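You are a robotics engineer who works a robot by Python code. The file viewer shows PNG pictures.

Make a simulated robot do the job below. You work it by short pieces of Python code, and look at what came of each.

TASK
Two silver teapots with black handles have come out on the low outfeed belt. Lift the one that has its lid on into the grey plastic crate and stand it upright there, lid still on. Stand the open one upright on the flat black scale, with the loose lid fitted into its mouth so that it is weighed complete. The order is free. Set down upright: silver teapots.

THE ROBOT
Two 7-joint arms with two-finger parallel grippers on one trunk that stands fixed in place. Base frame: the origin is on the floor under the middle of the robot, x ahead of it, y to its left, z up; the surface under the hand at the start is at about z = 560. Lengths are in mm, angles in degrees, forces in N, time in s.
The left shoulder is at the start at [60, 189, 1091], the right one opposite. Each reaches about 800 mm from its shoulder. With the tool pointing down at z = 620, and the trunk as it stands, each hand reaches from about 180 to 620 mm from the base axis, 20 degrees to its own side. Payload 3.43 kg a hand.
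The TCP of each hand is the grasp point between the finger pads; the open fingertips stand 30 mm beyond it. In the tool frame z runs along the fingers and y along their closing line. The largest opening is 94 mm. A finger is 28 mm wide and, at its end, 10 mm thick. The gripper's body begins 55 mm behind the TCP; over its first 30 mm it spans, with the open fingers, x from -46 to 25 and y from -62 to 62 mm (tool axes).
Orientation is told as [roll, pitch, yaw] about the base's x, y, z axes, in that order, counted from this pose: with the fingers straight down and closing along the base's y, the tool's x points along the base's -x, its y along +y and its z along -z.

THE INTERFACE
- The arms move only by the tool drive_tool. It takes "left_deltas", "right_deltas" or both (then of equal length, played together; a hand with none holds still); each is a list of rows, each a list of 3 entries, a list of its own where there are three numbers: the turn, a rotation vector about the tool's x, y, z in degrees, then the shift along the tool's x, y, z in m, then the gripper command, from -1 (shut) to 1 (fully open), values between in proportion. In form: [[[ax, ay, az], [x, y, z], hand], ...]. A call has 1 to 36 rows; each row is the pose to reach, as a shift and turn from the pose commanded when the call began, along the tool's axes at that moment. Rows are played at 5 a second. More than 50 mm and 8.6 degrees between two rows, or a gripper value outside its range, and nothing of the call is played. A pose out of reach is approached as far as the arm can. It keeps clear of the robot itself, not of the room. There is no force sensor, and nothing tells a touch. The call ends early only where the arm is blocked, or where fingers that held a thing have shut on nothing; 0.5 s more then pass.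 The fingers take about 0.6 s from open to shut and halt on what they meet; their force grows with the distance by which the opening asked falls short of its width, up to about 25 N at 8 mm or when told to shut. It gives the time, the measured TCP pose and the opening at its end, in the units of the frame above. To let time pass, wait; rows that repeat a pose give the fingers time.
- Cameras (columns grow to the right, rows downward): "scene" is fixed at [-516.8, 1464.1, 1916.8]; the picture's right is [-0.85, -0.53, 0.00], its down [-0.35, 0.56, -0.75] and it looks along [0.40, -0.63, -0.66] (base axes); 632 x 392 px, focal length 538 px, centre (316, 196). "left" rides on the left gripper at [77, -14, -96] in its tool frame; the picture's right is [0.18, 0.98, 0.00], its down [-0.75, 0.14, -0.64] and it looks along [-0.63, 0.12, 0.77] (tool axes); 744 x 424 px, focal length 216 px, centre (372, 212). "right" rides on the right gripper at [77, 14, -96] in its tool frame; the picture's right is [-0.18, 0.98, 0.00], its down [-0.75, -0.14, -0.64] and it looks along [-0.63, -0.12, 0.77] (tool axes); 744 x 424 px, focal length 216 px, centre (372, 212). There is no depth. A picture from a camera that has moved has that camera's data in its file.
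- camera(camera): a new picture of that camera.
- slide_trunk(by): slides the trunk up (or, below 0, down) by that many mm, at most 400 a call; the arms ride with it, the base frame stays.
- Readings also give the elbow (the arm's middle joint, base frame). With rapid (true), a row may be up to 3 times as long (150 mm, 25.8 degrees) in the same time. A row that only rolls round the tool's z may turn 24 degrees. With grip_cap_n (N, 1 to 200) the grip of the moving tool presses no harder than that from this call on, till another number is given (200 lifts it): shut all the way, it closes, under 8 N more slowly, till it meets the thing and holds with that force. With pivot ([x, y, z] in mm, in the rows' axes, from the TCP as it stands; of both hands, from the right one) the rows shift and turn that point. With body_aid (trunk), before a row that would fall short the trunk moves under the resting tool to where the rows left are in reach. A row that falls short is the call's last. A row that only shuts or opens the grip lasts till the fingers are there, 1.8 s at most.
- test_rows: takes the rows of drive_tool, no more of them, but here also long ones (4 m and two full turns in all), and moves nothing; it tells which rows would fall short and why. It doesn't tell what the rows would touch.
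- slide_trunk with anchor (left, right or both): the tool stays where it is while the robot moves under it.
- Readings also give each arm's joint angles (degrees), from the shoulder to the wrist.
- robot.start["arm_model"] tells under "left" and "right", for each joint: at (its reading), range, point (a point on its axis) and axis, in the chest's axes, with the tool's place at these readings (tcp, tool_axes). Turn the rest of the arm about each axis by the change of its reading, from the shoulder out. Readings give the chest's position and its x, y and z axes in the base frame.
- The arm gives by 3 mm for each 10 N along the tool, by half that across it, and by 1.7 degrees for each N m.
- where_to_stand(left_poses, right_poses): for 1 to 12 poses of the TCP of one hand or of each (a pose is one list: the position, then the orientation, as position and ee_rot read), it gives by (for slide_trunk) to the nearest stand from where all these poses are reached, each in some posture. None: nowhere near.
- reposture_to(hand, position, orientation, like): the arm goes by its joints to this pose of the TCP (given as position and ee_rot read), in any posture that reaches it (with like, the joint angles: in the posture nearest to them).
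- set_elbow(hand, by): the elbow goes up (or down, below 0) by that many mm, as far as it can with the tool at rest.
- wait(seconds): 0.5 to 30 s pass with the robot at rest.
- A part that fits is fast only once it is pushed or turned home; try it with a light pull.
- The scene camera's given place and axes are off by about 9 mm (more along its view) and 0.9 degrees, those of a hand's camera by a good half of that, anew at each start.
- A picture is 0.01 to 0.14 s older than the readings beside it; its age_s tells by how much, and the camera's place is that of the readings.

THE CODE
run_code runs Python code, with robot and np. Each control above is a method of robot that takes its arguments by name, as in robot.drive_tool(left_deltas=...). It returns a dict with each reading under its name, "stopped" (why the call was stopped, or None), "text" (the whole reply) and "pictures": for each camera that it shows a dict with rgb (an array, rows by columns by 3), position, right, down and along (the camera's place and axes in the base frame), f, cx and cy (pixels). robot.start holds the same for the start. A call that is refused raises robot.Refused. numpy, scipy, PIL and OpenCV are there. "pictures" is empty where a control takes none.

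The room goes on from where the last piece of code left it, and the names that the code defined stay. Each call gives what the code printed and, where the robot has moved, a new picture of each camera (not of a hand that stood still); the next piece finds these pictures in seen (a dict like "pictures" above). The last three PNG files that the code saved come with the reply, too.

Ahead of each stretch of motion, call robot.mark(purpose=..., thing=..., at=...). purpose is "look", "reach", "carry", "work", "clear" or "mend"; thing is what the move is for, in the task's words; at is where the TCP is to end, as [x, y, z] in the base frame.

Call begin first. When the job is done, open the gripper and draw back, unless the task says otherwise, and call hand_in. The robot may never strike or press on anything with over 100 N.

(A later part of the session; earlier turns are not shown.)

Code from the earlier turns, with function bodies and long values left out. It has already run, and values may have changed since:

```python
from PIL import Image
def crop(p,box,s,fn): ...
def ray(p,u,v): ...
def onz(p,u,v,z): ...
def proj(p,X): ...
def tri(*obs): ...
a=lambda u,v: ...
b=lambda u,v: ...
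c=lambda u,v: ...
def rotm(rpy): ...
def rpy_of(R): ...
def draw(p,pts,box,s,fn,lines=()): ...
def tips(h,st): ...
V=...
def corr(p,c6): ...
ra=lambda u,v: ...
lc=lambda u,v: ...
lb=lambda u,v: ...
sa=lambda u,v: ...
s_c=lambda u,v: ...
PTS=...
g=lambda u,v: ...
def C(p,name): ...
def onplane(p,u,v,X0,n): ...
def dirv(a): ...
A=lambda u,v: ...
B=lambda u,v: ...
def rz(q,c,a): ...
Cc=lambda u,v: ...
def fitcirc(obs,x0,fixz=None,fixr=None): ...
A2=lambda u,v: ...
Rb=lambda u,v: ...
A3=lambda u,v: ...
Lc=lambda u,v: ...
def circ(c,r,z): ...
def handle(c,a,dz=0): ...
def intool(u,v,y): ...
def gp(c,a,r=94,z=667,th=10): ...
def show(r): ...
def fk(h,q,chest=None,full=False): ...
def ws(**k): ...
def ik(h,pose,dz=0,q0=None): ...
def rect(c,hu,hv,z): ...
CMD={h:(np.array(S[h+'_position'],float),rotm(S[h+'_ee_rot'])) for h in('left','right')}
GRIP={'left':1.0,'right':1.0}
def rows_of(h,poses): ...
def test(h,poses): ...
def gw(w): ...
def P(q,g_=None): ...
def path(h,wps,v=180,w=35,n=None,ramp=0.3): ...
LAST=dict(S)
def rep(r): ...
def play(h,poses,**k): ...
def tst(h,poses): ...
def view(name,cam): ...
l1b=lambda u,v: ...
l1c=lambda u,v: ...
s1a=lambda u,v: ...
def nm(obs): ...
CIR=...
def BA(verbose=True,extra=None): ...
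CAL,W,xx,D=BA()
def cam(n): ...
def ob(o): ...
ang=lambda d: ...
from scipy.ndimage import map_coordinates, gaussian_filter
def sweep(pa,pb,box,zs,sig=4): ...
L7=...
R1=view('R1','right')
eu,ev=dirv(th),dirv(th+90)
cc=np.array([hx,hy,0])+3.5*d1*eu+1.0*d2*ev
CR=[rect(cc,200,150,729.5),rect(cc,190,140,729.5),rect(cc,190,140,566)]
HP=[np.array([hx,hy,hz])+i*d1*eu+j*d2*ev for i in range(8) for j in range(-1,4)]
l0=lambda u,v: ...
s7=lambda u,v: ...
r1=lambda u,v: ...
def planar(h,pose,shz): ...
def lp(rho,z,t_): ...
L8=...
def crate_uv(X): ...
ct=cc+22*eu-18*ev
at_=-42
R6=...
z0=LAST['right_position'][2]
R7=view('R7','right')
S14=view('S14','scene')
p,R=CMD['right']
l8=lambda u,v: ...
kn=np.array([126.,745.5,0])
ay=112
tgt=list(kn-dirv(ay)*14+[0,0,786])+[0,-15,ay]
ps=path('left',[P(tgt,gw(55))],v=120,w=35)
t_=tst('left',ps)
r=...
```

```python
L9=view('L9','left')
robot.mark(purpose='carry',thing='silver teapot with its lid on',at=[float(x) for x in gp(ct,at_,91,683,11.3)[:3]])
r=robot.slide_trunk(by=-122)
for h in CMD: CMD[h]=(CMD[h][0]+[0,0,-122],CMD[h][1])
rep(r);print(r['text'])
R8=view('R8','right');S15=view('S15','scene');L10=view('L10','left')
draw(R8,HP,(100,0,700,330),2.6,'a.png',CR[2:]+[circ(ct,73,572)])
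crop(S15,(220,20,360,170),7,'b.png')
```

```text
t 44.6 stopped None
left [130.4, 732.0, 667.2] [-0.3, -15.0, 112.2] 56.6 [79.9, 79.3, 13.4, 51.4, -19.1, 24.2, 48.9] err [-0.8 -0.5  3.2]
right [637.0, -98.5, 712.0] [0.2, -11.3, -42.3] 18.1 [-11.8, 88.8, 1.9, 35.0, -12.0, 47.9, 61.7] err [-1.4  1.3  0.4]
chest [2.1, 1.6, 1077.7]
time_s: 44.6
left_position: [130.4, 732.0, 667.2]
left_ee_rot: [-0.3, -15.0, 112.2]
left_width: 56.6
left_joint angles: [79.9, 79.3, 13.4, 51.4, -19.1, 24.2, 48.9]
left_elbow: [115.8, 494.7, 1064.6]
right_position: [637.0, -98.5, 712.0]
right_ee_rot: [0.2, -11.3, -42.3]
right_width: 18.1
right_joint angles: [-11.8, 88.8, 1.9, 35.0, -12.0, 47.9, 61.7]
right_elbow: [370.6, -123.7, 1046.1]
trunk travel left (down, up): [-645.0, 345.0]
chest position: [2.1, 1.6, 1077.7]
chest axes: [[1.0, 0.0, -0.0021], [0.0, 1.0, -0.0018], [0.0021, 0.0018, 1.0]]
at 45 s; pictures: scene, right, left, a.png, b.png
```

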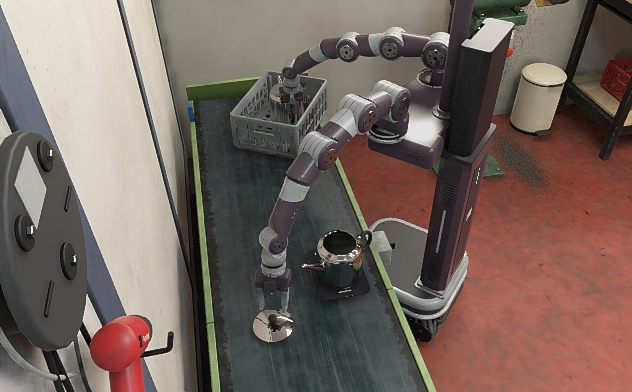

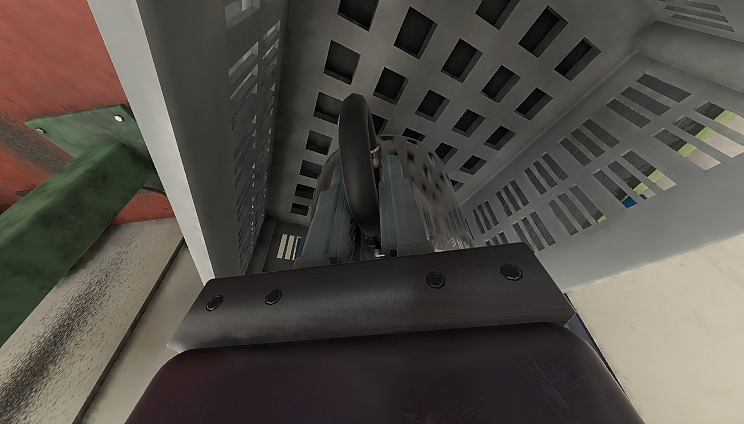

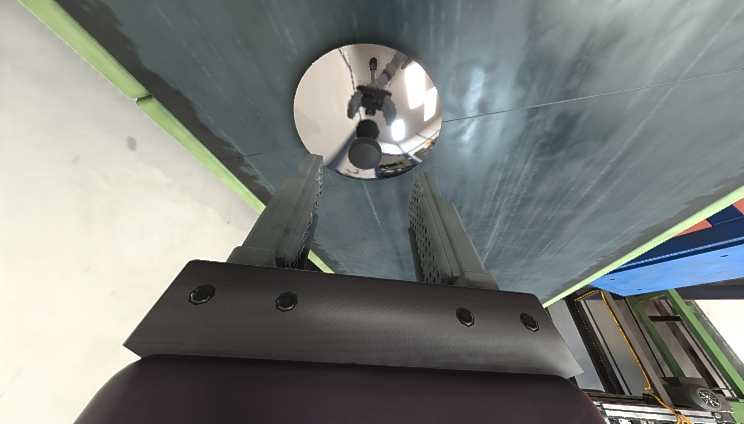

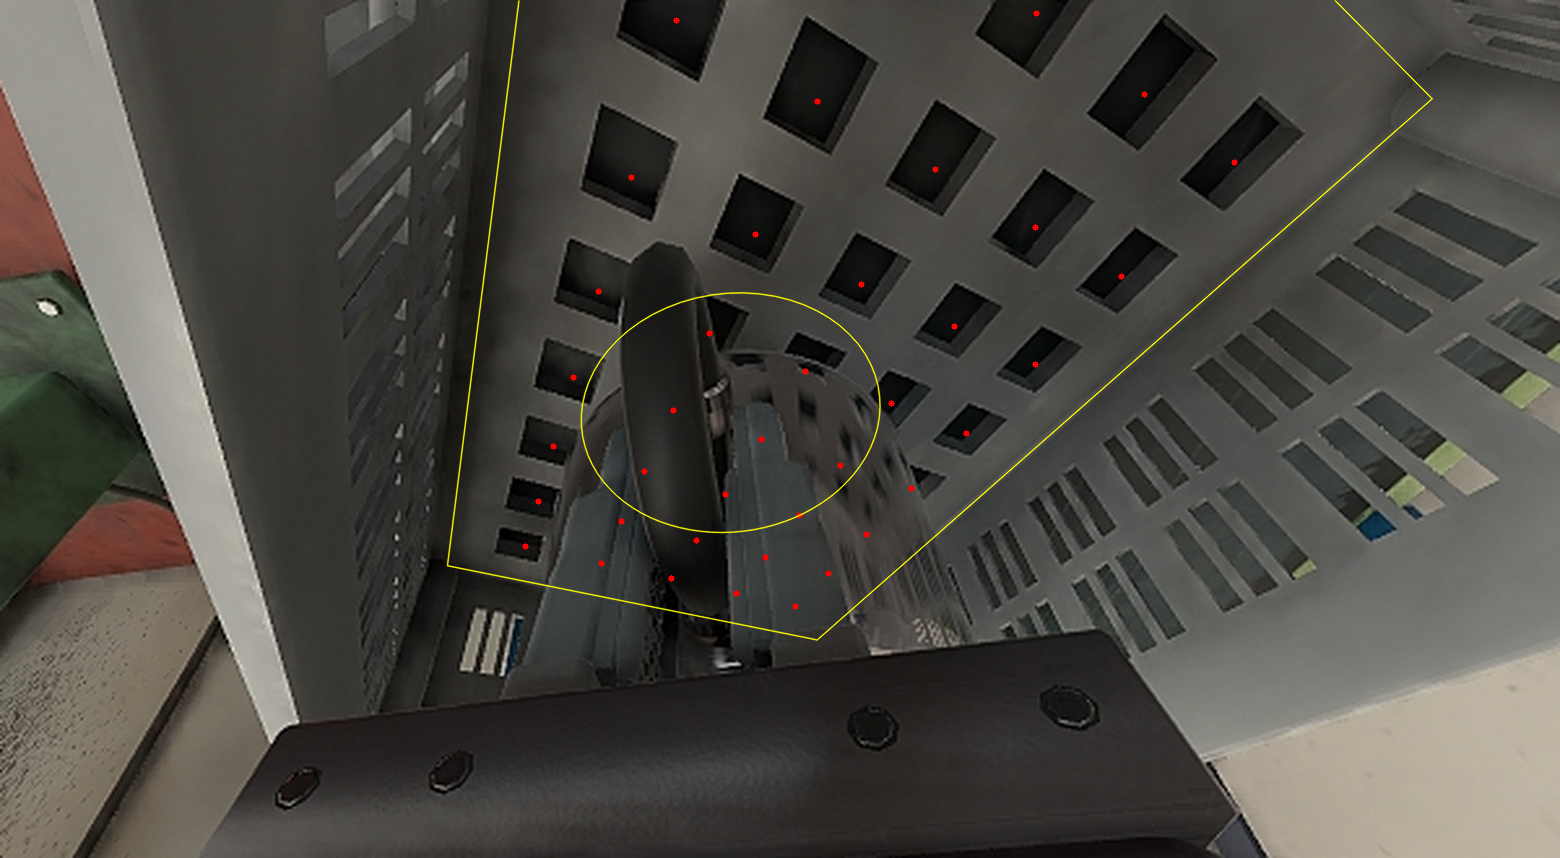

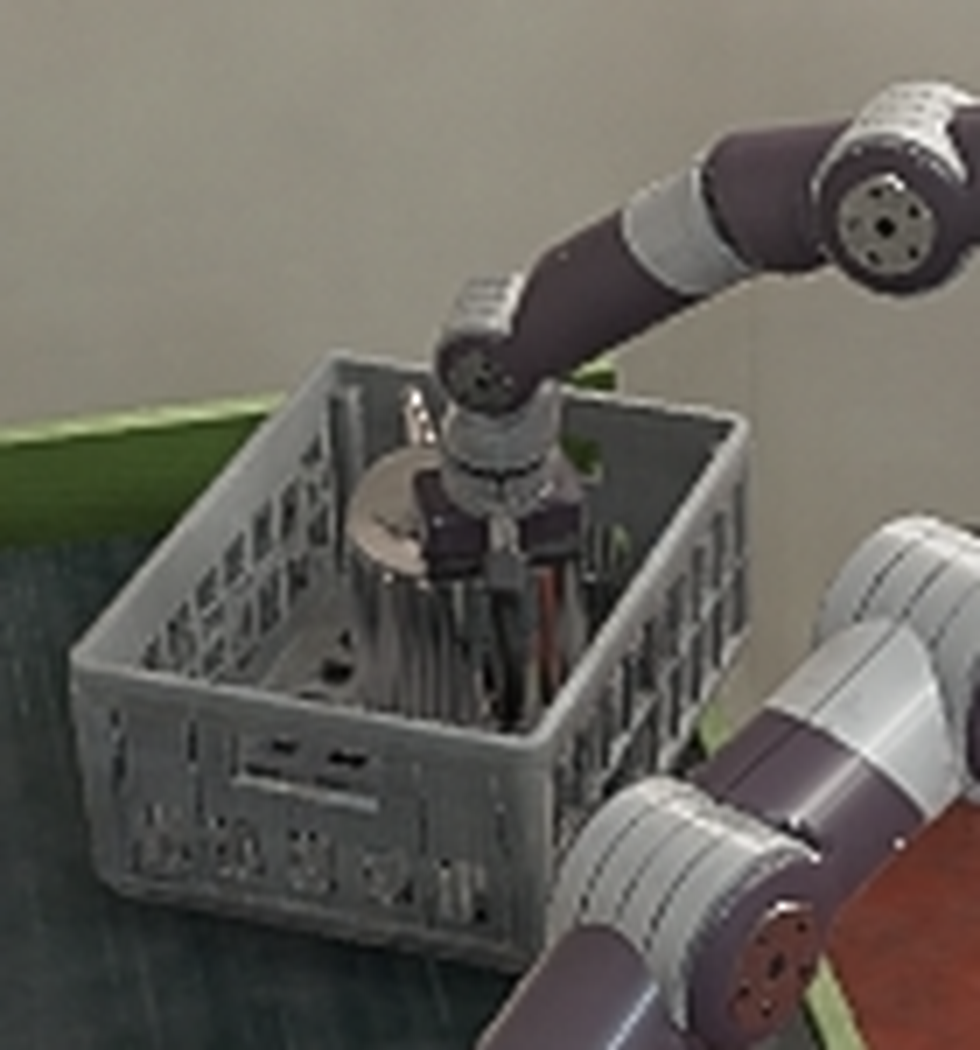

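```python
f_=lambda p:(lambda u,v:(p,100+u/2.6,v/2.6))
r6,r7,r8=f_(R6),f_(R7),f_(R8)
for q6,q7,q8 in [((622,16),(621,27),(603,105)),((653,99),(656,116),(654,221)),((710,65),(716,82),(741,175)),((734,141),(743,161),(768,272)),((914,64),(938,79),(1045,170)),((914,138),(938,158),(1031,267)),((836,96),(855,113),(941,215))]:
    X,e=tri(r6(*q6),r7(*q7),r8(*q8));print(X,e,(proj(R1,X)-[170,90])*5)
zs=np.arange(555,590,0.5)
for B_ in ('R6','R7','R1','R0'): print(B_,[sweep(R8,cam(B_),b_,zs,8) for b_ in [(385,10,480,120),(450,50,540,150)]])
p,R=CMD['right']
print(tst('right',[(p-[0,0,d],R,-1) for d in (20,28,32,36,40)]))
```

```text
[591.3 -84.2 560.6] [0.1, 0.4, 0.3] [839.2 298. ]
[ 621.4 -100.5  570.9] [0.7, 0.4, 0.3] [820.1 377.2]
[637.4 -71.5 569.8] [0.4, 0.6, 0.9] [892.5 397.1]
[668.8 -90.  567.5] [0.1, 0.6, 0.5] [871.7 458.9]
[723.3  -6.5 567.7] [0.1, 0.4, 0.4] [1062.9  525.7]
[750.  -26.6 570.3] [0.3, 0.3, 0.1] [1032.2  575.9]
[693.4 -38.4 590.1] [1.6, 0.9, 2.5] [987.3 512.3]
R6 [(0.84, 568.0, -1), (0.94, 568.5, -1)]
R7 [(0.86, 568.0, 0), (0.95, 567.0, -1)]
R1 [(0.88, 581.0, -1), (0.84, 587.5, 0)]
R0 [(0.9, 579.5, 0), (0.84, 580.0, 0)]
every row is in reach
at 45 s; pictures: scene
```

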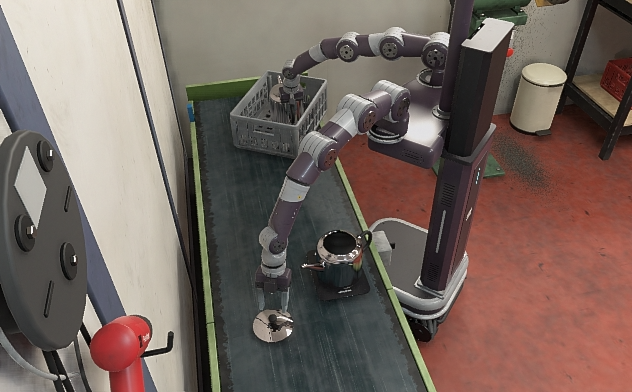

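```python
for q6,q7,q8,q1 in [((710,65),(716,82),(741,175),(895,400)),((734,141),(743,161),(768,272),(865,463))]:
    print(tri(r6(*q6),r7(*q7),r8(*q8),r1(*q1)),tri(r8(*q8),r1(*q1)))
def ortho(p,z,u=(-190,30),v=(-130,130),s=2):
    U,Vv=np.meshgrid(np.arange(u[0],u[1],1/s),np.arange(v[0],v[1],1/s))
    X=cc+U[...,None]*eu+Vv[...,None]*ev+[0,0,z];q=proj(p,X)-.5
    I=map_coordinates(p['rgb'].astype(float).mean(2),[q[...,1],q[...,0]],order=3)
    return np.clip(I/np.percentile(I,85)*200,0,255)
out=[np.stack([ortho(R1,z),ortho(R8,z),ortho(R6,z)],-1) for z in (567,573,579)]
Image.fromarray(np.hstack(out).astype(np.uint8)).save('a.png')
```

```text
(array([636.9, -70.7, 573.4]), [0.6, 0.9, 0.7, 0.8]) (array([636.7, -69.8, 574.2]), [0.1, 0.1])
(array([667.3, -89.8, 572.5]), [0.6, 1.3, 1.1, 2.5]) (array([666. , -90.1, 574.4]), [1.6, 1.6])
at 45 s; pictures: a.png
```

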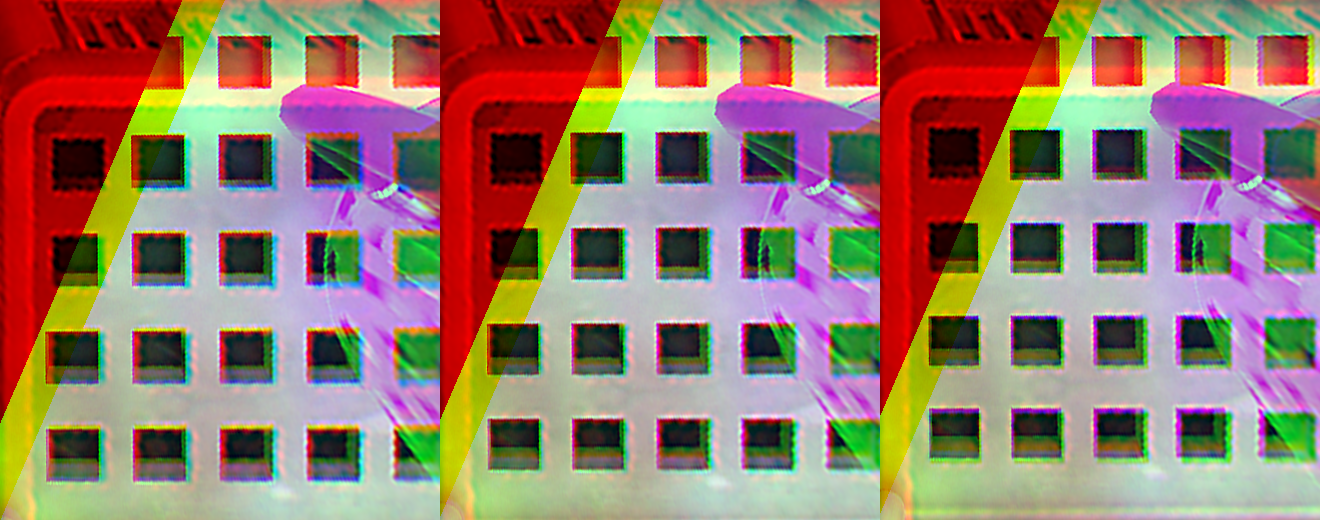

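```python
p,R=CMD['right'];print(p)
ps=path('right',[(np.r_[p[:2],681.0],R,-1)],v=30,ramp=0.4)
r=play('right',ps)
R9=view('R9','right');S16=view('S16','scene')
ims=[np.array(Image.fromarray(x['rgb']).crop((300,80,480,270)).resize((720,760),Image.LANCZOS)) for x in (R8,R9)]
Image.fromarray(np.clip(np.hstack(ims)*1.6,0,255).astype(np.uint8)).save('a.png')
crop(S16,(220,40,350,165),7,'b.png')
```

```text
[638.4 -99.8 711.6]
t 46.6 stopped None
left [128.6, 733.5, 665.5] [-0.3, -15.0, 112.2] 56.6 [79.9, 79.4, 13.3, 51.2, -19.1, 24.3, 48.9] err [-2.6  1.   1.5]
right [637.2, -98.9, 683.5] [0.1, -11.7, -42.2] 18.1 [-12.0, 97.5, -1.7, 27.9, -12.2, 49.9, 61.6] err [-1.2  0.9  2.5]
chest [1.9, 1.8, 1077.7]
at 47 s; pictures: scene, right, a.png, b.png
```

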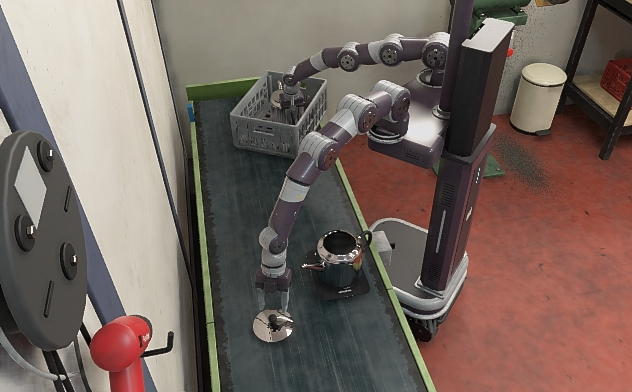

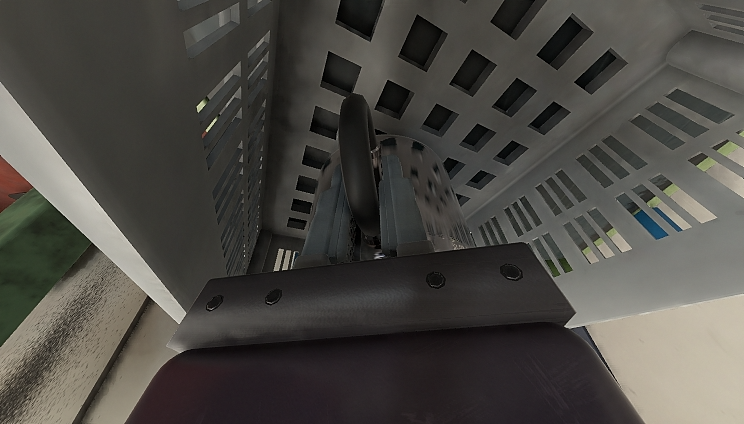

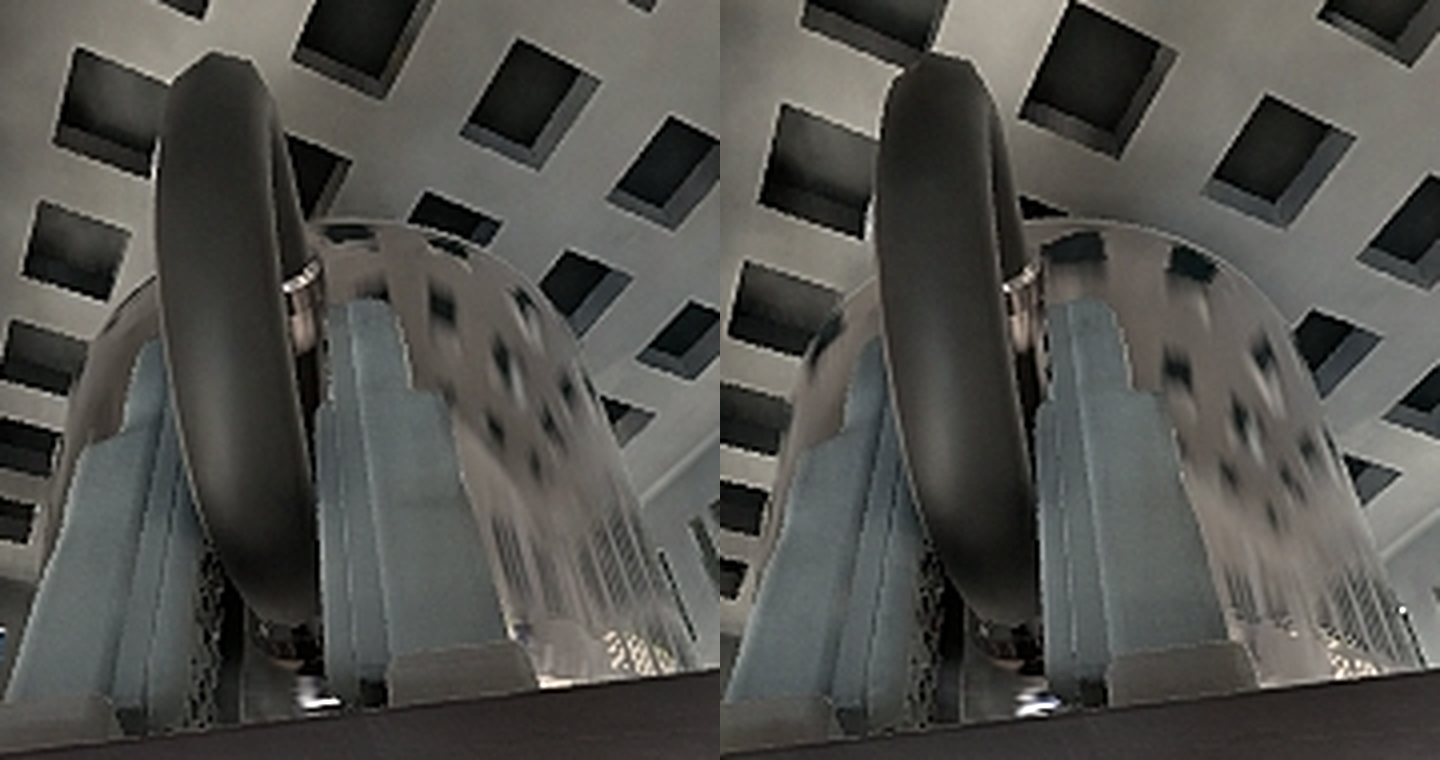

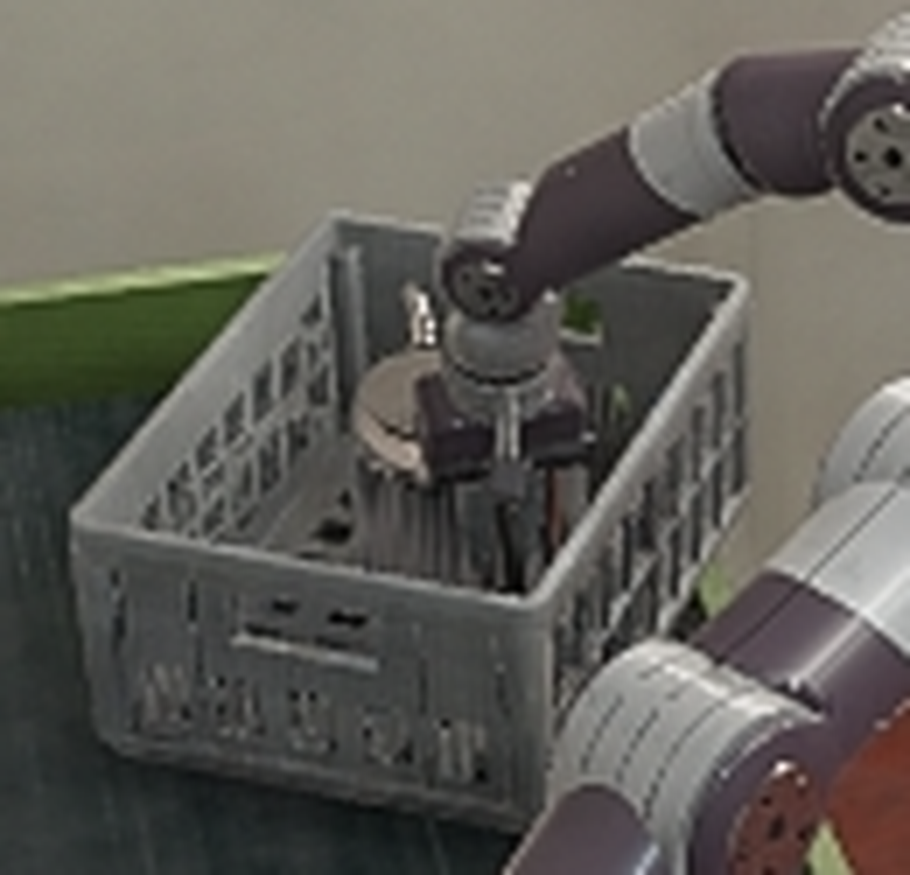

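```python
up=gp(ct,at_,135,835,12)
robot.mark(purpose='clear',thing='silver teapot with its lid on',at=[float(x) for x in up[:3]])
p,R=CMD['right'];b_=dirv(at_+180)
op=[(p,R,gw(20)),(p+b_*0.5,R,gw(30)),(p+b_*1.5+[0,0,1],R,gw(42)),(p+b_*3+[0,0,3],R,gw(48))]
keep=(CMD['right'],GRIP['right']);CMD['right']=op[-1][:2];GRIP['right']=op[-1][2]
ps=op+path('right',[P(gp(ct,at_,104,765,11.5),gw(52)),P(up,1.0)],v=120)
CMD['right'],GRIP['right']=keep
t_=tst('right',ps);print(len(ps),t_)
if 'every' in t_:
    r=play('right',ps)
    R10=view('R10','right');S17=view('S17','scene');L11=view('L11','left')
    draw(R10,[],(200,0,600,300),3,'a.png',[circ(ct,61.3,709+11.5)])
    draw(S17,[],(220,40,350,165),7,'b.png',[circ(ct,61.3,709+11.5)])
    crop(L11,(270,20,470,220),6,'c.png')
```

```text
14 every row is in reach
t 50.0 stopped None
left [128.5, 733.6, 665.4] [-0.3, -15.0, 112.2] 56.6 [79.9, 79.5, 13.3, 51.2, -19.1, 24.3, 48.9] err [-2.7  1.1  1.4]
right [603.3, -70.5, 835.4] [0.3, -12.1, -42.3] 92.0 [-15.8, 59.3, 11.2, 58.5, -14.1, 45.1, 67.6] err [-2.4 -0.2  0.4]
chest [0.6, 1.9, 1076.6]
at 50 s; pictures: scene, right, a.png, b.png, c.png
```

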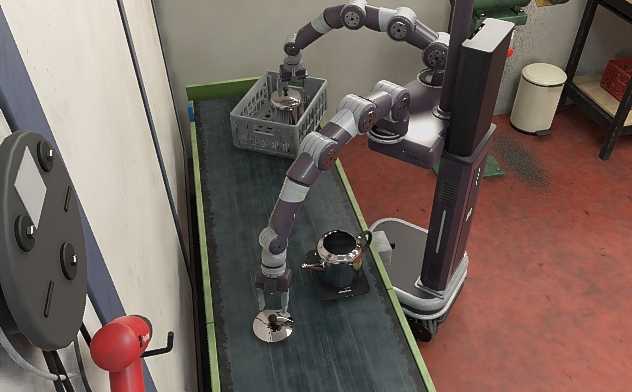

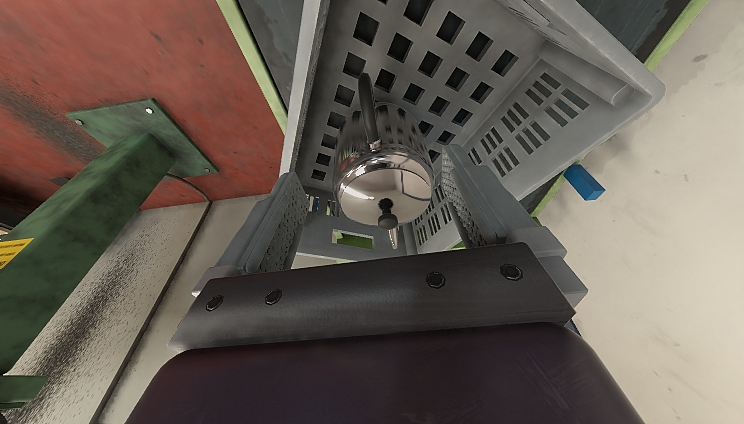

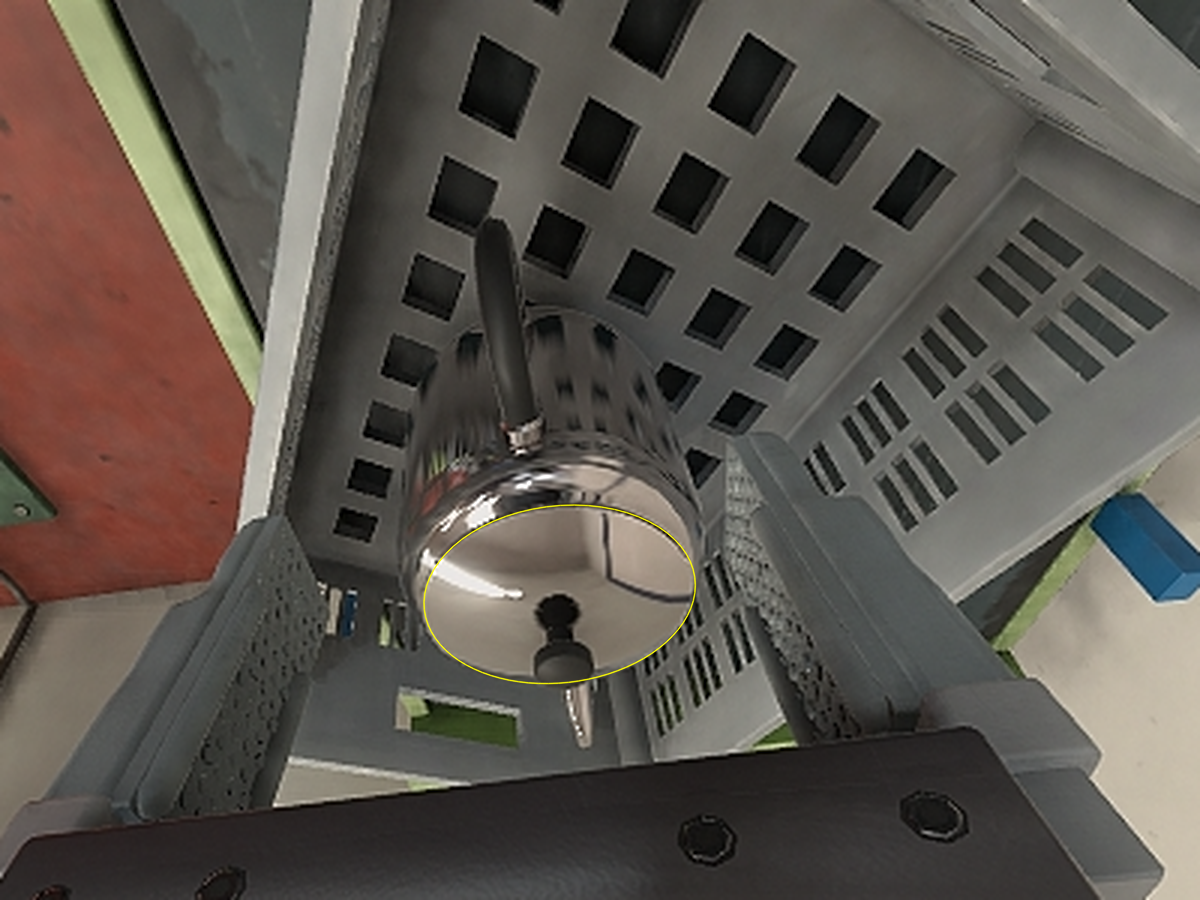

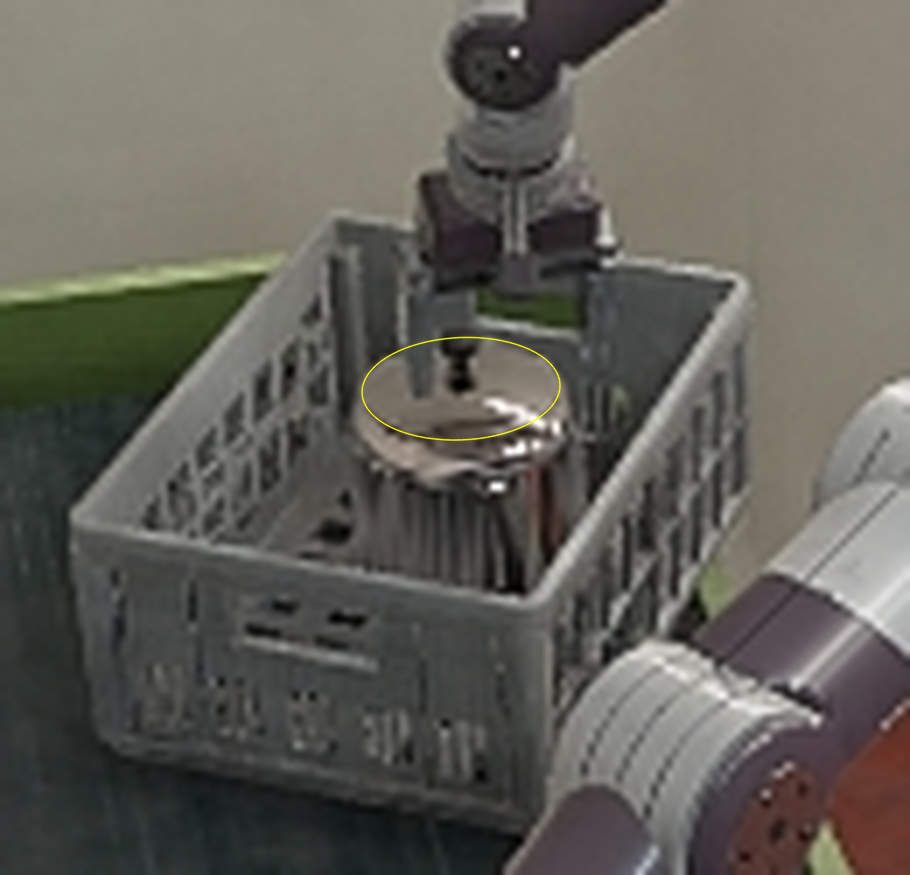

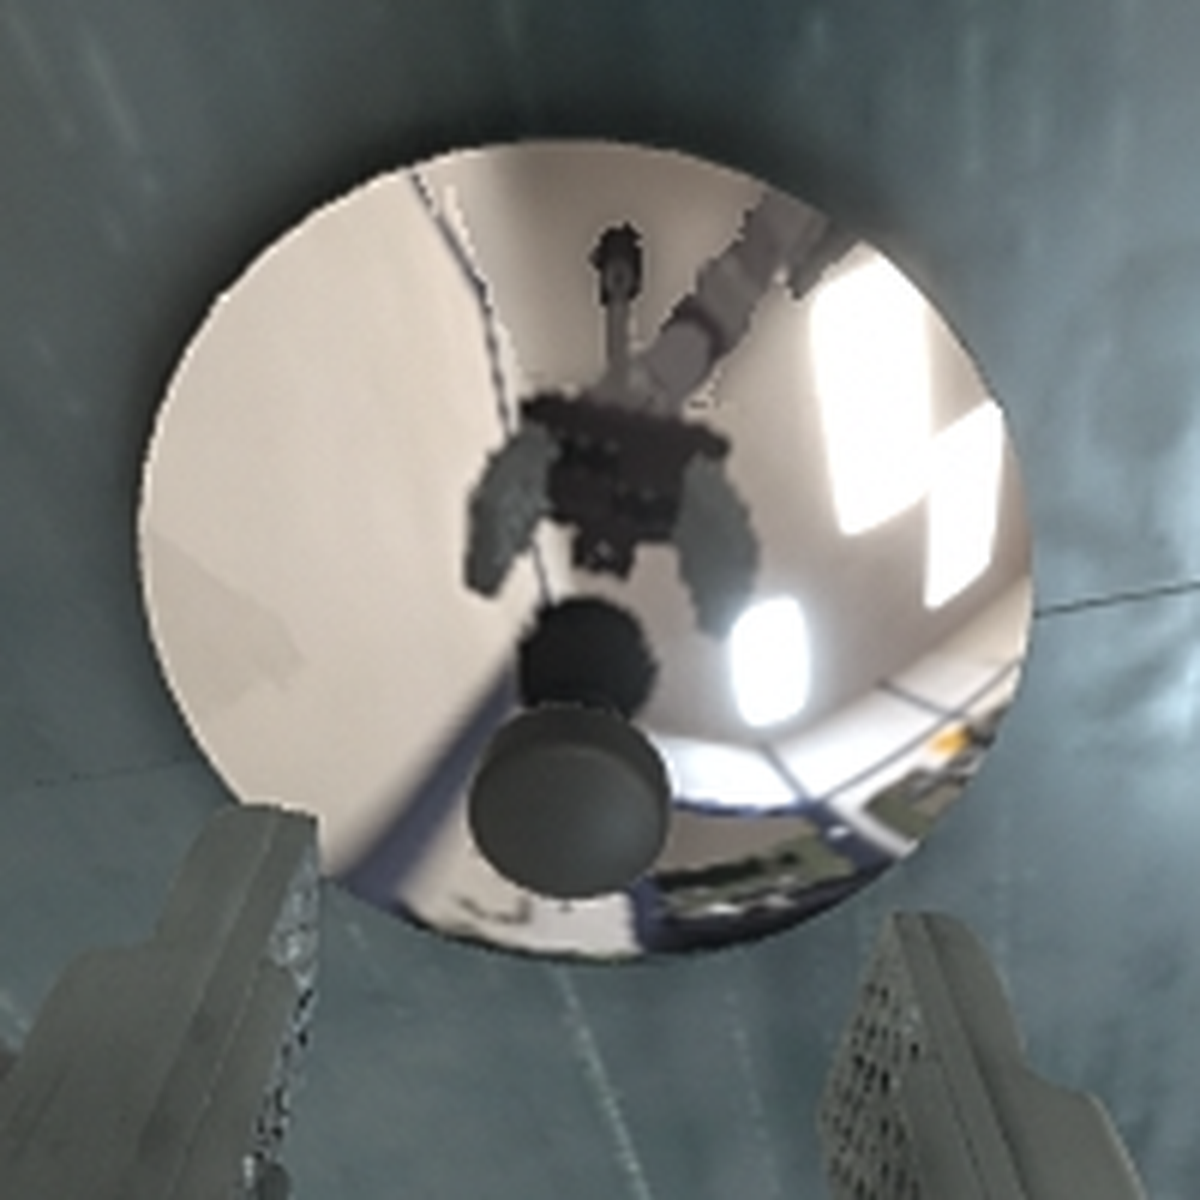

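```python
l11=lambda u,v:('L11',270+u/6,20+v/6);l8n=lambda u,v:('L8',250+u/5,20+v/5)
CIR['lid2b']=('cl','zl2','rl',[l11(*q) for q in [(138,530),(160,392),(225,291),(320,208),(430,160),(560,138),(690,157),(860,239),(950,333),(1005,420),(1032,550),(1020,665),(915,850),(700,960),(560,958),(440,932),(215,775),(160,670)]]
   +[l8n(*q) for q in [(354,390),(385,283),(470,201),(580,174),(690,200),(780,280),(816,400),(790,530),(700,612),(595,631),(480,603),(385,510)]])
PTS['knob2']+= [l11(570,801),l8n(577,504)]
print(fitcirc([ob(o) for o in CIR['lid2b'][3][:18]],[125,748,570,61],fixr=61.3))
keepV=dict(V)
used={'S0','L0','R0','L1','S1','L8','L11'}
V={k:v for k,v in keepV.items() if k in used}
CALn,Wn,xxn,Dn=BA()
V=keepV
crop(L7,(290,110,440,280),7,'a.png')
crop(S17,(295,220,380,300),12,'b.png')
```

```text
(array([128.6, 746.8, 572. ,  61.3]), array([-0.1,  0.4, -0.1, -0.1, -0.2, -0. , -0.2, -0.1, -0.3,  0.3, -0. ,
       -0.1,  0.7,  1. , -1.3, -1. ,  0.8,  0.4]))
L0 0.8511284756217492
R0 1.1958251207604462
holes 0.8564841517170976
fix [-0.2 -0.1]
fix [-0.1  0.1]
fix [0.3 0.1]
fix [ 0.3 -0.1]
knob1 [387.8 219.3 739.1] [-0.2  0.3  0.2  0.3  0.3  0.4]
sp2 [356.1 457.3 697.8] [-0.3 -0.1 -0.  -0.1]
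sp1 [491.2 321.7 698.7] [-0.1 -0.1 -0.  -0. ]
h1top [330.3 166.3 679.9] [ 0.5 -0.3 -0.2  0.1]
cr_near [526.3  22.3 729.8] [ 0.9 -0.1  0.2  1.1 -0.3 -0.6]
cr_far0 [ 608.7 -336.2  741.1] [ 0.1 -0.1  0.  -0. ]
knob2 [127.5 748.2 599.8] [-0.1  0.6 -0.7 -0.2  0.2 -0.  -0.2  0.8]
disp1 [117.  377.1 577.2] [ 0. -0. -0. -0.]
disp2 [ 99.7 393.4 577.2] [-0.   0.   0.2  0. ]
logo1 [-11.5 516.6 577.8] [ 0. -0. -0. -0.]
logo2 [ 19.3 545.4 577.9] [-0.1  0.2  0.6  0.1]
cr_h2top [148.7 269.4 676.8] [-0.   0.   0.1  0. ]
lid1 [-0.8 -1.1 -0.6 -0.5 -0.2  0.1  0.8 -0.2  0.4 -0.1 -0.9 -0.5  0.6 -1.
 -0.3 -0.1  0.3  0.2  0.3 -0.1 -0.4 -0.3  0.7 -0.1 -0.3]
m2old [ 0.6  1.1  0.7 -0.6 -1.4 -0.7  0.4  1.3  1.2  0.4 -0.7]
m2 [-0.2  0.4  0.3  0.1 -0.3 -1.3 -1.2 -0.3  0.1 -0.   0.1  0. ]
m2s [ 0.1  0.2  0.1  0.  -0.2  0.2  0.6  0.2 -0.1 -0.5 -0.6]
m2olds [ 0.3  0.2 -0.2 -0.  -0.   0.   0.2  0.4  0.  -0.3 -0.5 -0.5]
lid2 [ 0.  -0.2 -0.1 -0.4 -0.4 -0.4 -0.3  0.3 -0.1  0.   0.  -0.1 -0.1  0.1
  0.3  0.2  0.2  0.2 -0.   0.1]
lid2b [ 0.1  0.9  0.2  0.1 -0.2  0.1 -0.3 -0.3 -0.6  0.2 -0.3 -0.4  0.5  0.8
 -0.6 -0.4  0.9  0.6 -0.5 -0.4  0.2  0.8  1.5  1.6  0.4  1.3  0.9 -0.4
 -0.2 -0.4]
[[-9.59, 4.12, -15.63, 0.27, -0.76, 0.58], [3.23, -3.22, 6.95, -0.06, -0.21, 0.36], [0.94, -0.44, 4.62, -0.52, -0.05, -0.02]] [ 23.4 -63.3  22.1  40.4  13.5  48.   29.9 632.9   2.  571.2 -76.3  42.9
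  48.1]
{'c1': array([387.9, 219.9]), 'c2o': array([253.1, 355.3]), 'c2': array([204. , 324.1]), 'cl': array([127.6, 748.4]), 'zl': array([708.3]), 'rl': array([61.7]), 'zm': array([706.]), 'rm': array([52.3]), 'rs': array([49.6]), 'zl2': array([569.9])}
at 50 s; pictures: a.png, b.png
```

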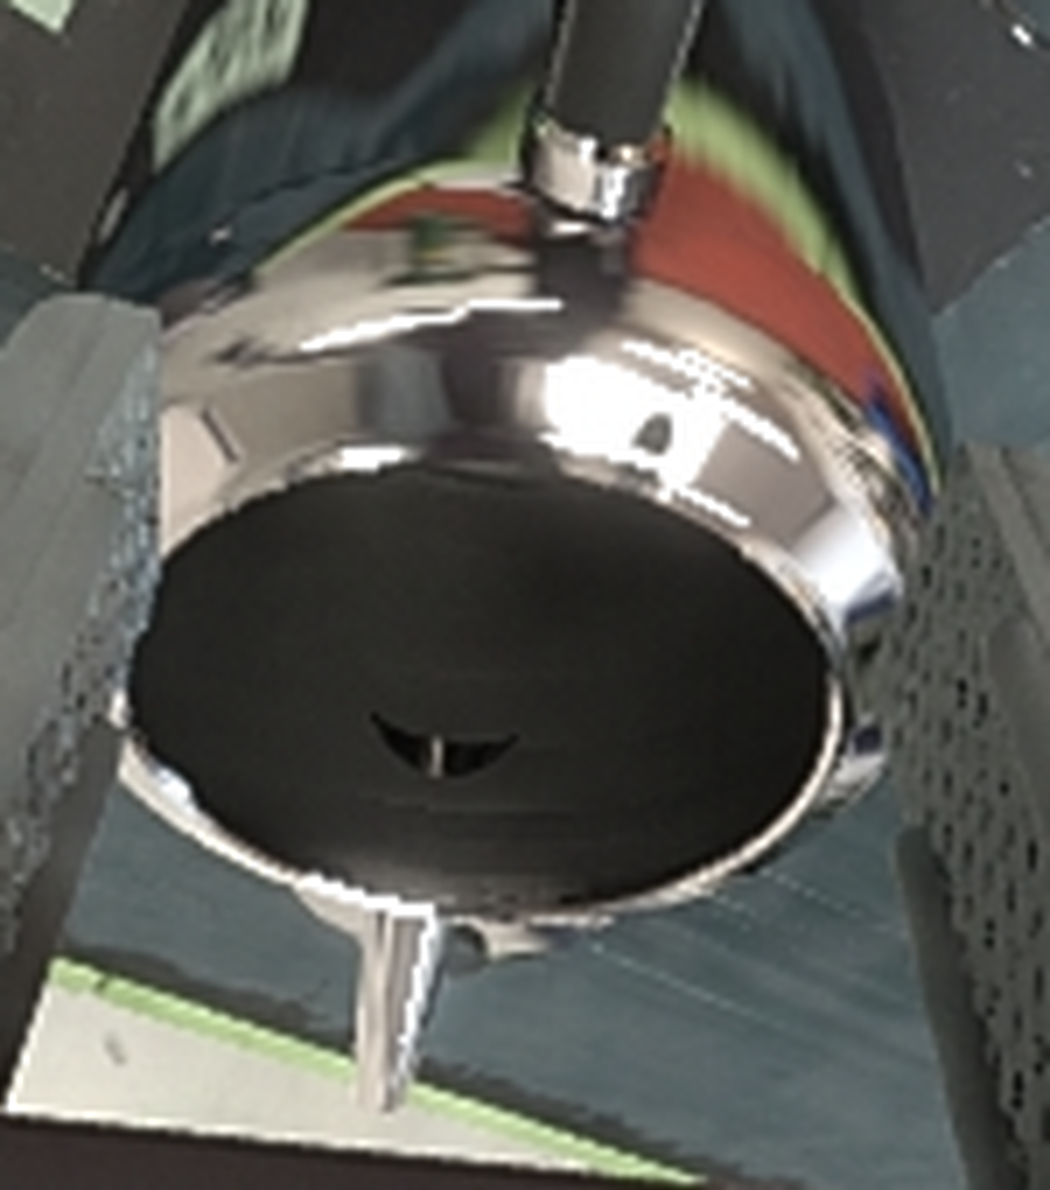

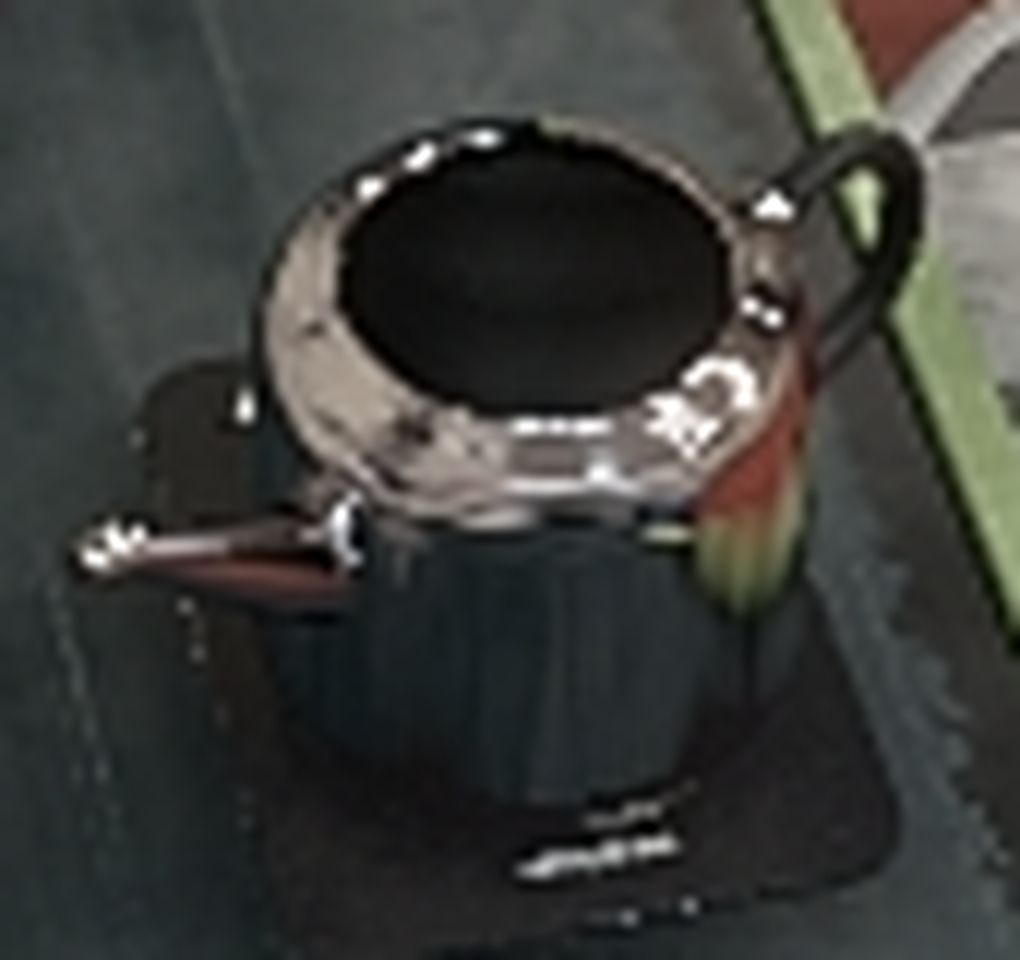

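```python
CALo=CAL.copy()
l7=lambda u,v:('L7',290+u/7,110+v/7);s17=lambda u,v:('S17',295+u/12,220+v/12)
M7=[l7(*q) for q in [(128,690),(165,555),(250,500),(350,472),(450,462),(560,472),(660,500),(750,557),(812,630),(830,700),(805,775),(740,845),(640,893),(540,911),(440,907),(320,877),(230,830),(160,760)]]
M17=[s17(*q) for q in [(338,275),(365,205),(440,155),(535,137),(630,155),(705,210),(735,280),(705,352),(630,402),(535,418),(440,400),(368,345)]]
for CAL in (CALo,CALn):
    print('mouth',fitcirc([ob(o) for o in M7],[56,480,724,52],fixz=724)[0],fitcirc([ob(o) for o in M7],[56,480,724,52],fixr=52.3)[0],fitcirc([ob(o) for o in M17],[56,480,724,52],fixz=724)[0])
    print('knob',onz(*ob(l11(570,801)),600.5),np.linalg.norm(onz(*ob(l11(469,805)),600.5)-onz(*ob(l11(671,805)),600.5)))
c1n=np.r_[Dn['c1'],0];dv=ang(c1n-cam('L1')['position'])
print('stem base, knob',[rz(ob(l1c(*q)),c1n,dv) for q in [(402,922),(385,945),(332,996),(322,1012)]])
kn=np.array([128.0,747.5,600.5])
Rg=rotm([0,-15,ay]);pg=kn-19*Rg[:,2]
err=np.array(LAST['left_position'])-CMD['left'][0]
ps=path('left',[(pg-err*0.7,Rg,gw(46))],v=55)
Rp=rotm([0,-15,91]);pp_=np.array([56,480,757])-19*Rp[:,2]
rest=[(pg+[0,-10,110],rotm([0,-15,112]),0),(pg+[-5,-40,185],rotm([0,-15,100]),0),(np.array([90,600,812]),rotm([0,-15,86]),0),(pp_+[0,0,25],Rp,0),(pp_,Rp,0)]
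t_=tst('left',ps+rest);print(pg,t_)
if 'every' in t_:
    robot.mark(purpose='reach',thing='loose lid (knob)',at=[float(x) for x in pg])
    r=play('left',ps)
    L12=view('L12','left');S18=view('S18','scene')
    Rm=rotm(LAST['left_ee_rot']);pm=np.array(LAST['left_position'])
    draw(L12,[pm+19*Rm[:,2]],(240,70,500,290),4.5,'a.png',[circ(kn,61.7,570)])
    crop(S18,(240,275,315,350),12,'b.png')
```

```text
mouth [ 56.  478.2 724.   51.5] [ 56.6 480.8 721.8  52.3] [ 55.4 479.3 724.   50.2]
knob [128.1 747.5 600.5] 26.4114761763312
mouth [ 56.2 478.2 724.   51.3] [ 57.1 481.4 721.4  52.3] [ 56.7 480.  724.   50.1]
knob [127.9 747.8 600.5] 26.210891524988426
stem base, knob [array([263.4, 832.5]), array([263.4, 832.5]), array([263.4, 832.5]), array([263.4, 832.5])]
[129.8 742.9 618.9] every row is in reach
t 51.9 stopped None
left [129.2, 741.8, 620.0] [-0.2, -15.1, 112.2] 46.5 [80.1, 93.8, 7.1, 38.6, -16.6, 28.5, 45.9] err [-2.6 -0.4  2.1]
right [603.4, -70.1, 835.5] [0.3, -12.1, -42.3] 92.0 [-15.8, 59.4, 11.1, 58.3, -14.1, 45.2, 67.5] err [-2.3  0.2  0.5]
chest [0.5, 2.1, 1076.6]
at 52 s; pictures: scene, left, a.png, b.png
```

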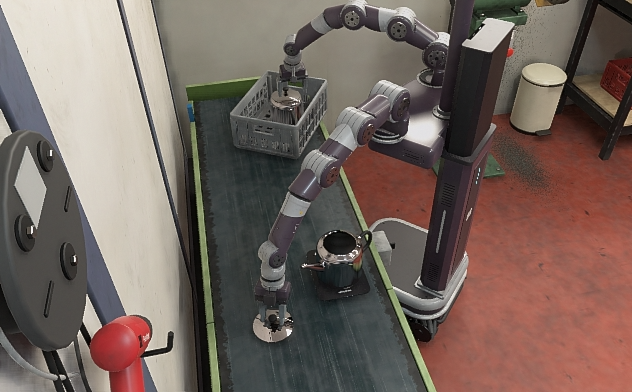

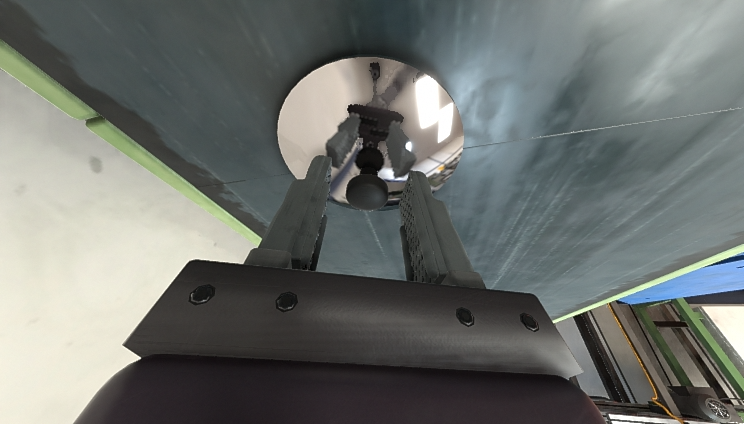

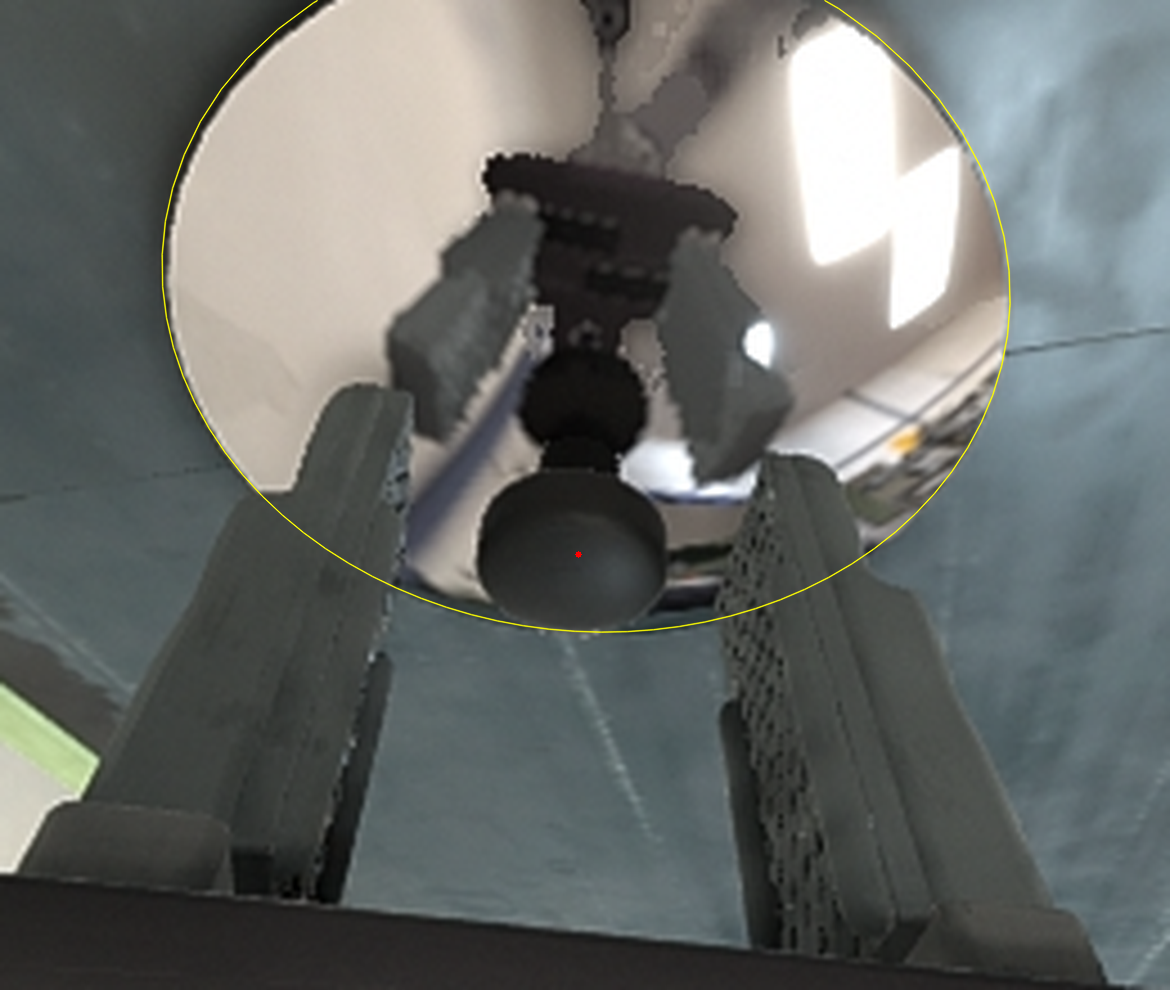

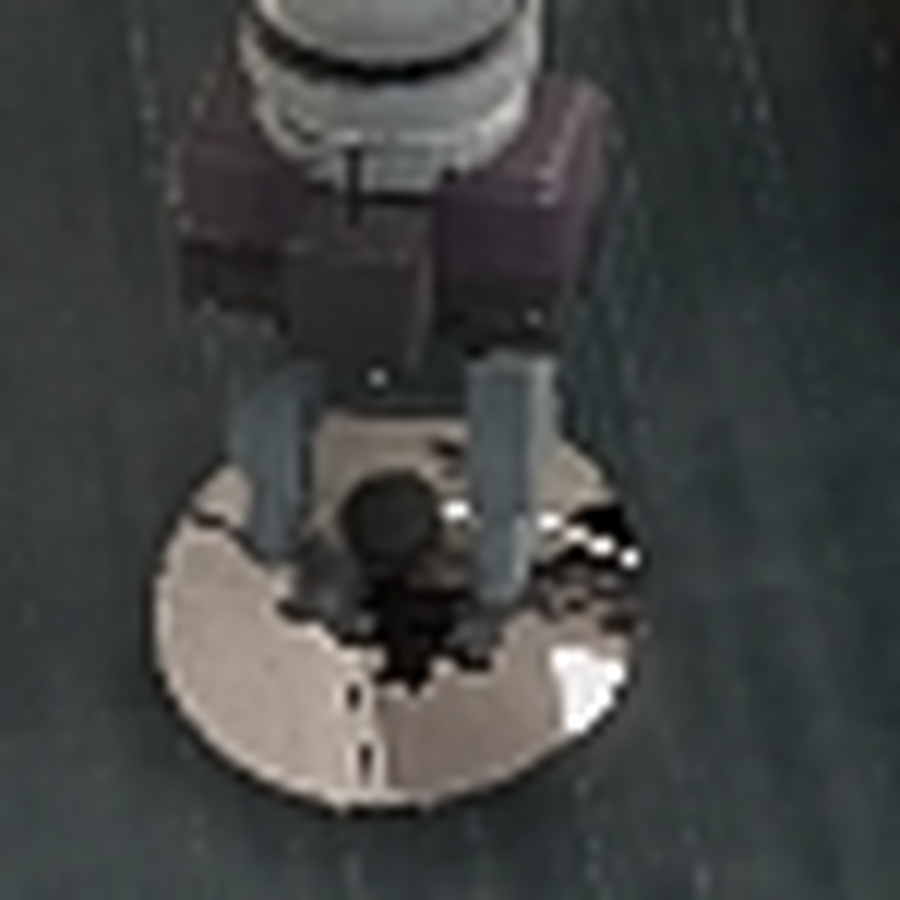

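```python
p,R=CMD['left'];d=np.array([0.5,0.4,-1.5])
r=play('left',[(p+d,R,gw(34)),(p+d,R,gw(26)),(p+d,R,-1)])
L13=view('L13','left');S19=view('S19','scene')
GRL=(np.array(LAST['left_position']),rotm(LAST['left_ee_rot']))
draw(L13,[],(250,30,490,240),5,'a.png',[circ(kn,61.3,570)])
```

```text
t 53.0 stopped None
left [130.0, 742.7, 617.3] [0.1, -15.0, 112.3] 24.8 [79.9, 94.8, 6.4, 37.6, -16.5, 29.3, 45.9] err [-2.3  0.1  0.9]
right [603.4, -70.1, 835.5] [0.3, -12.1, -42.3] 92.0 [-15.8, 59.4, 11.1, 58.3, -14.1, 45.3, 67.5] err [-2.3  0.2  0.5]
chest [0.5, 2.1, 1076.6]
at 53 s; pictures: scene, left, a.png
```

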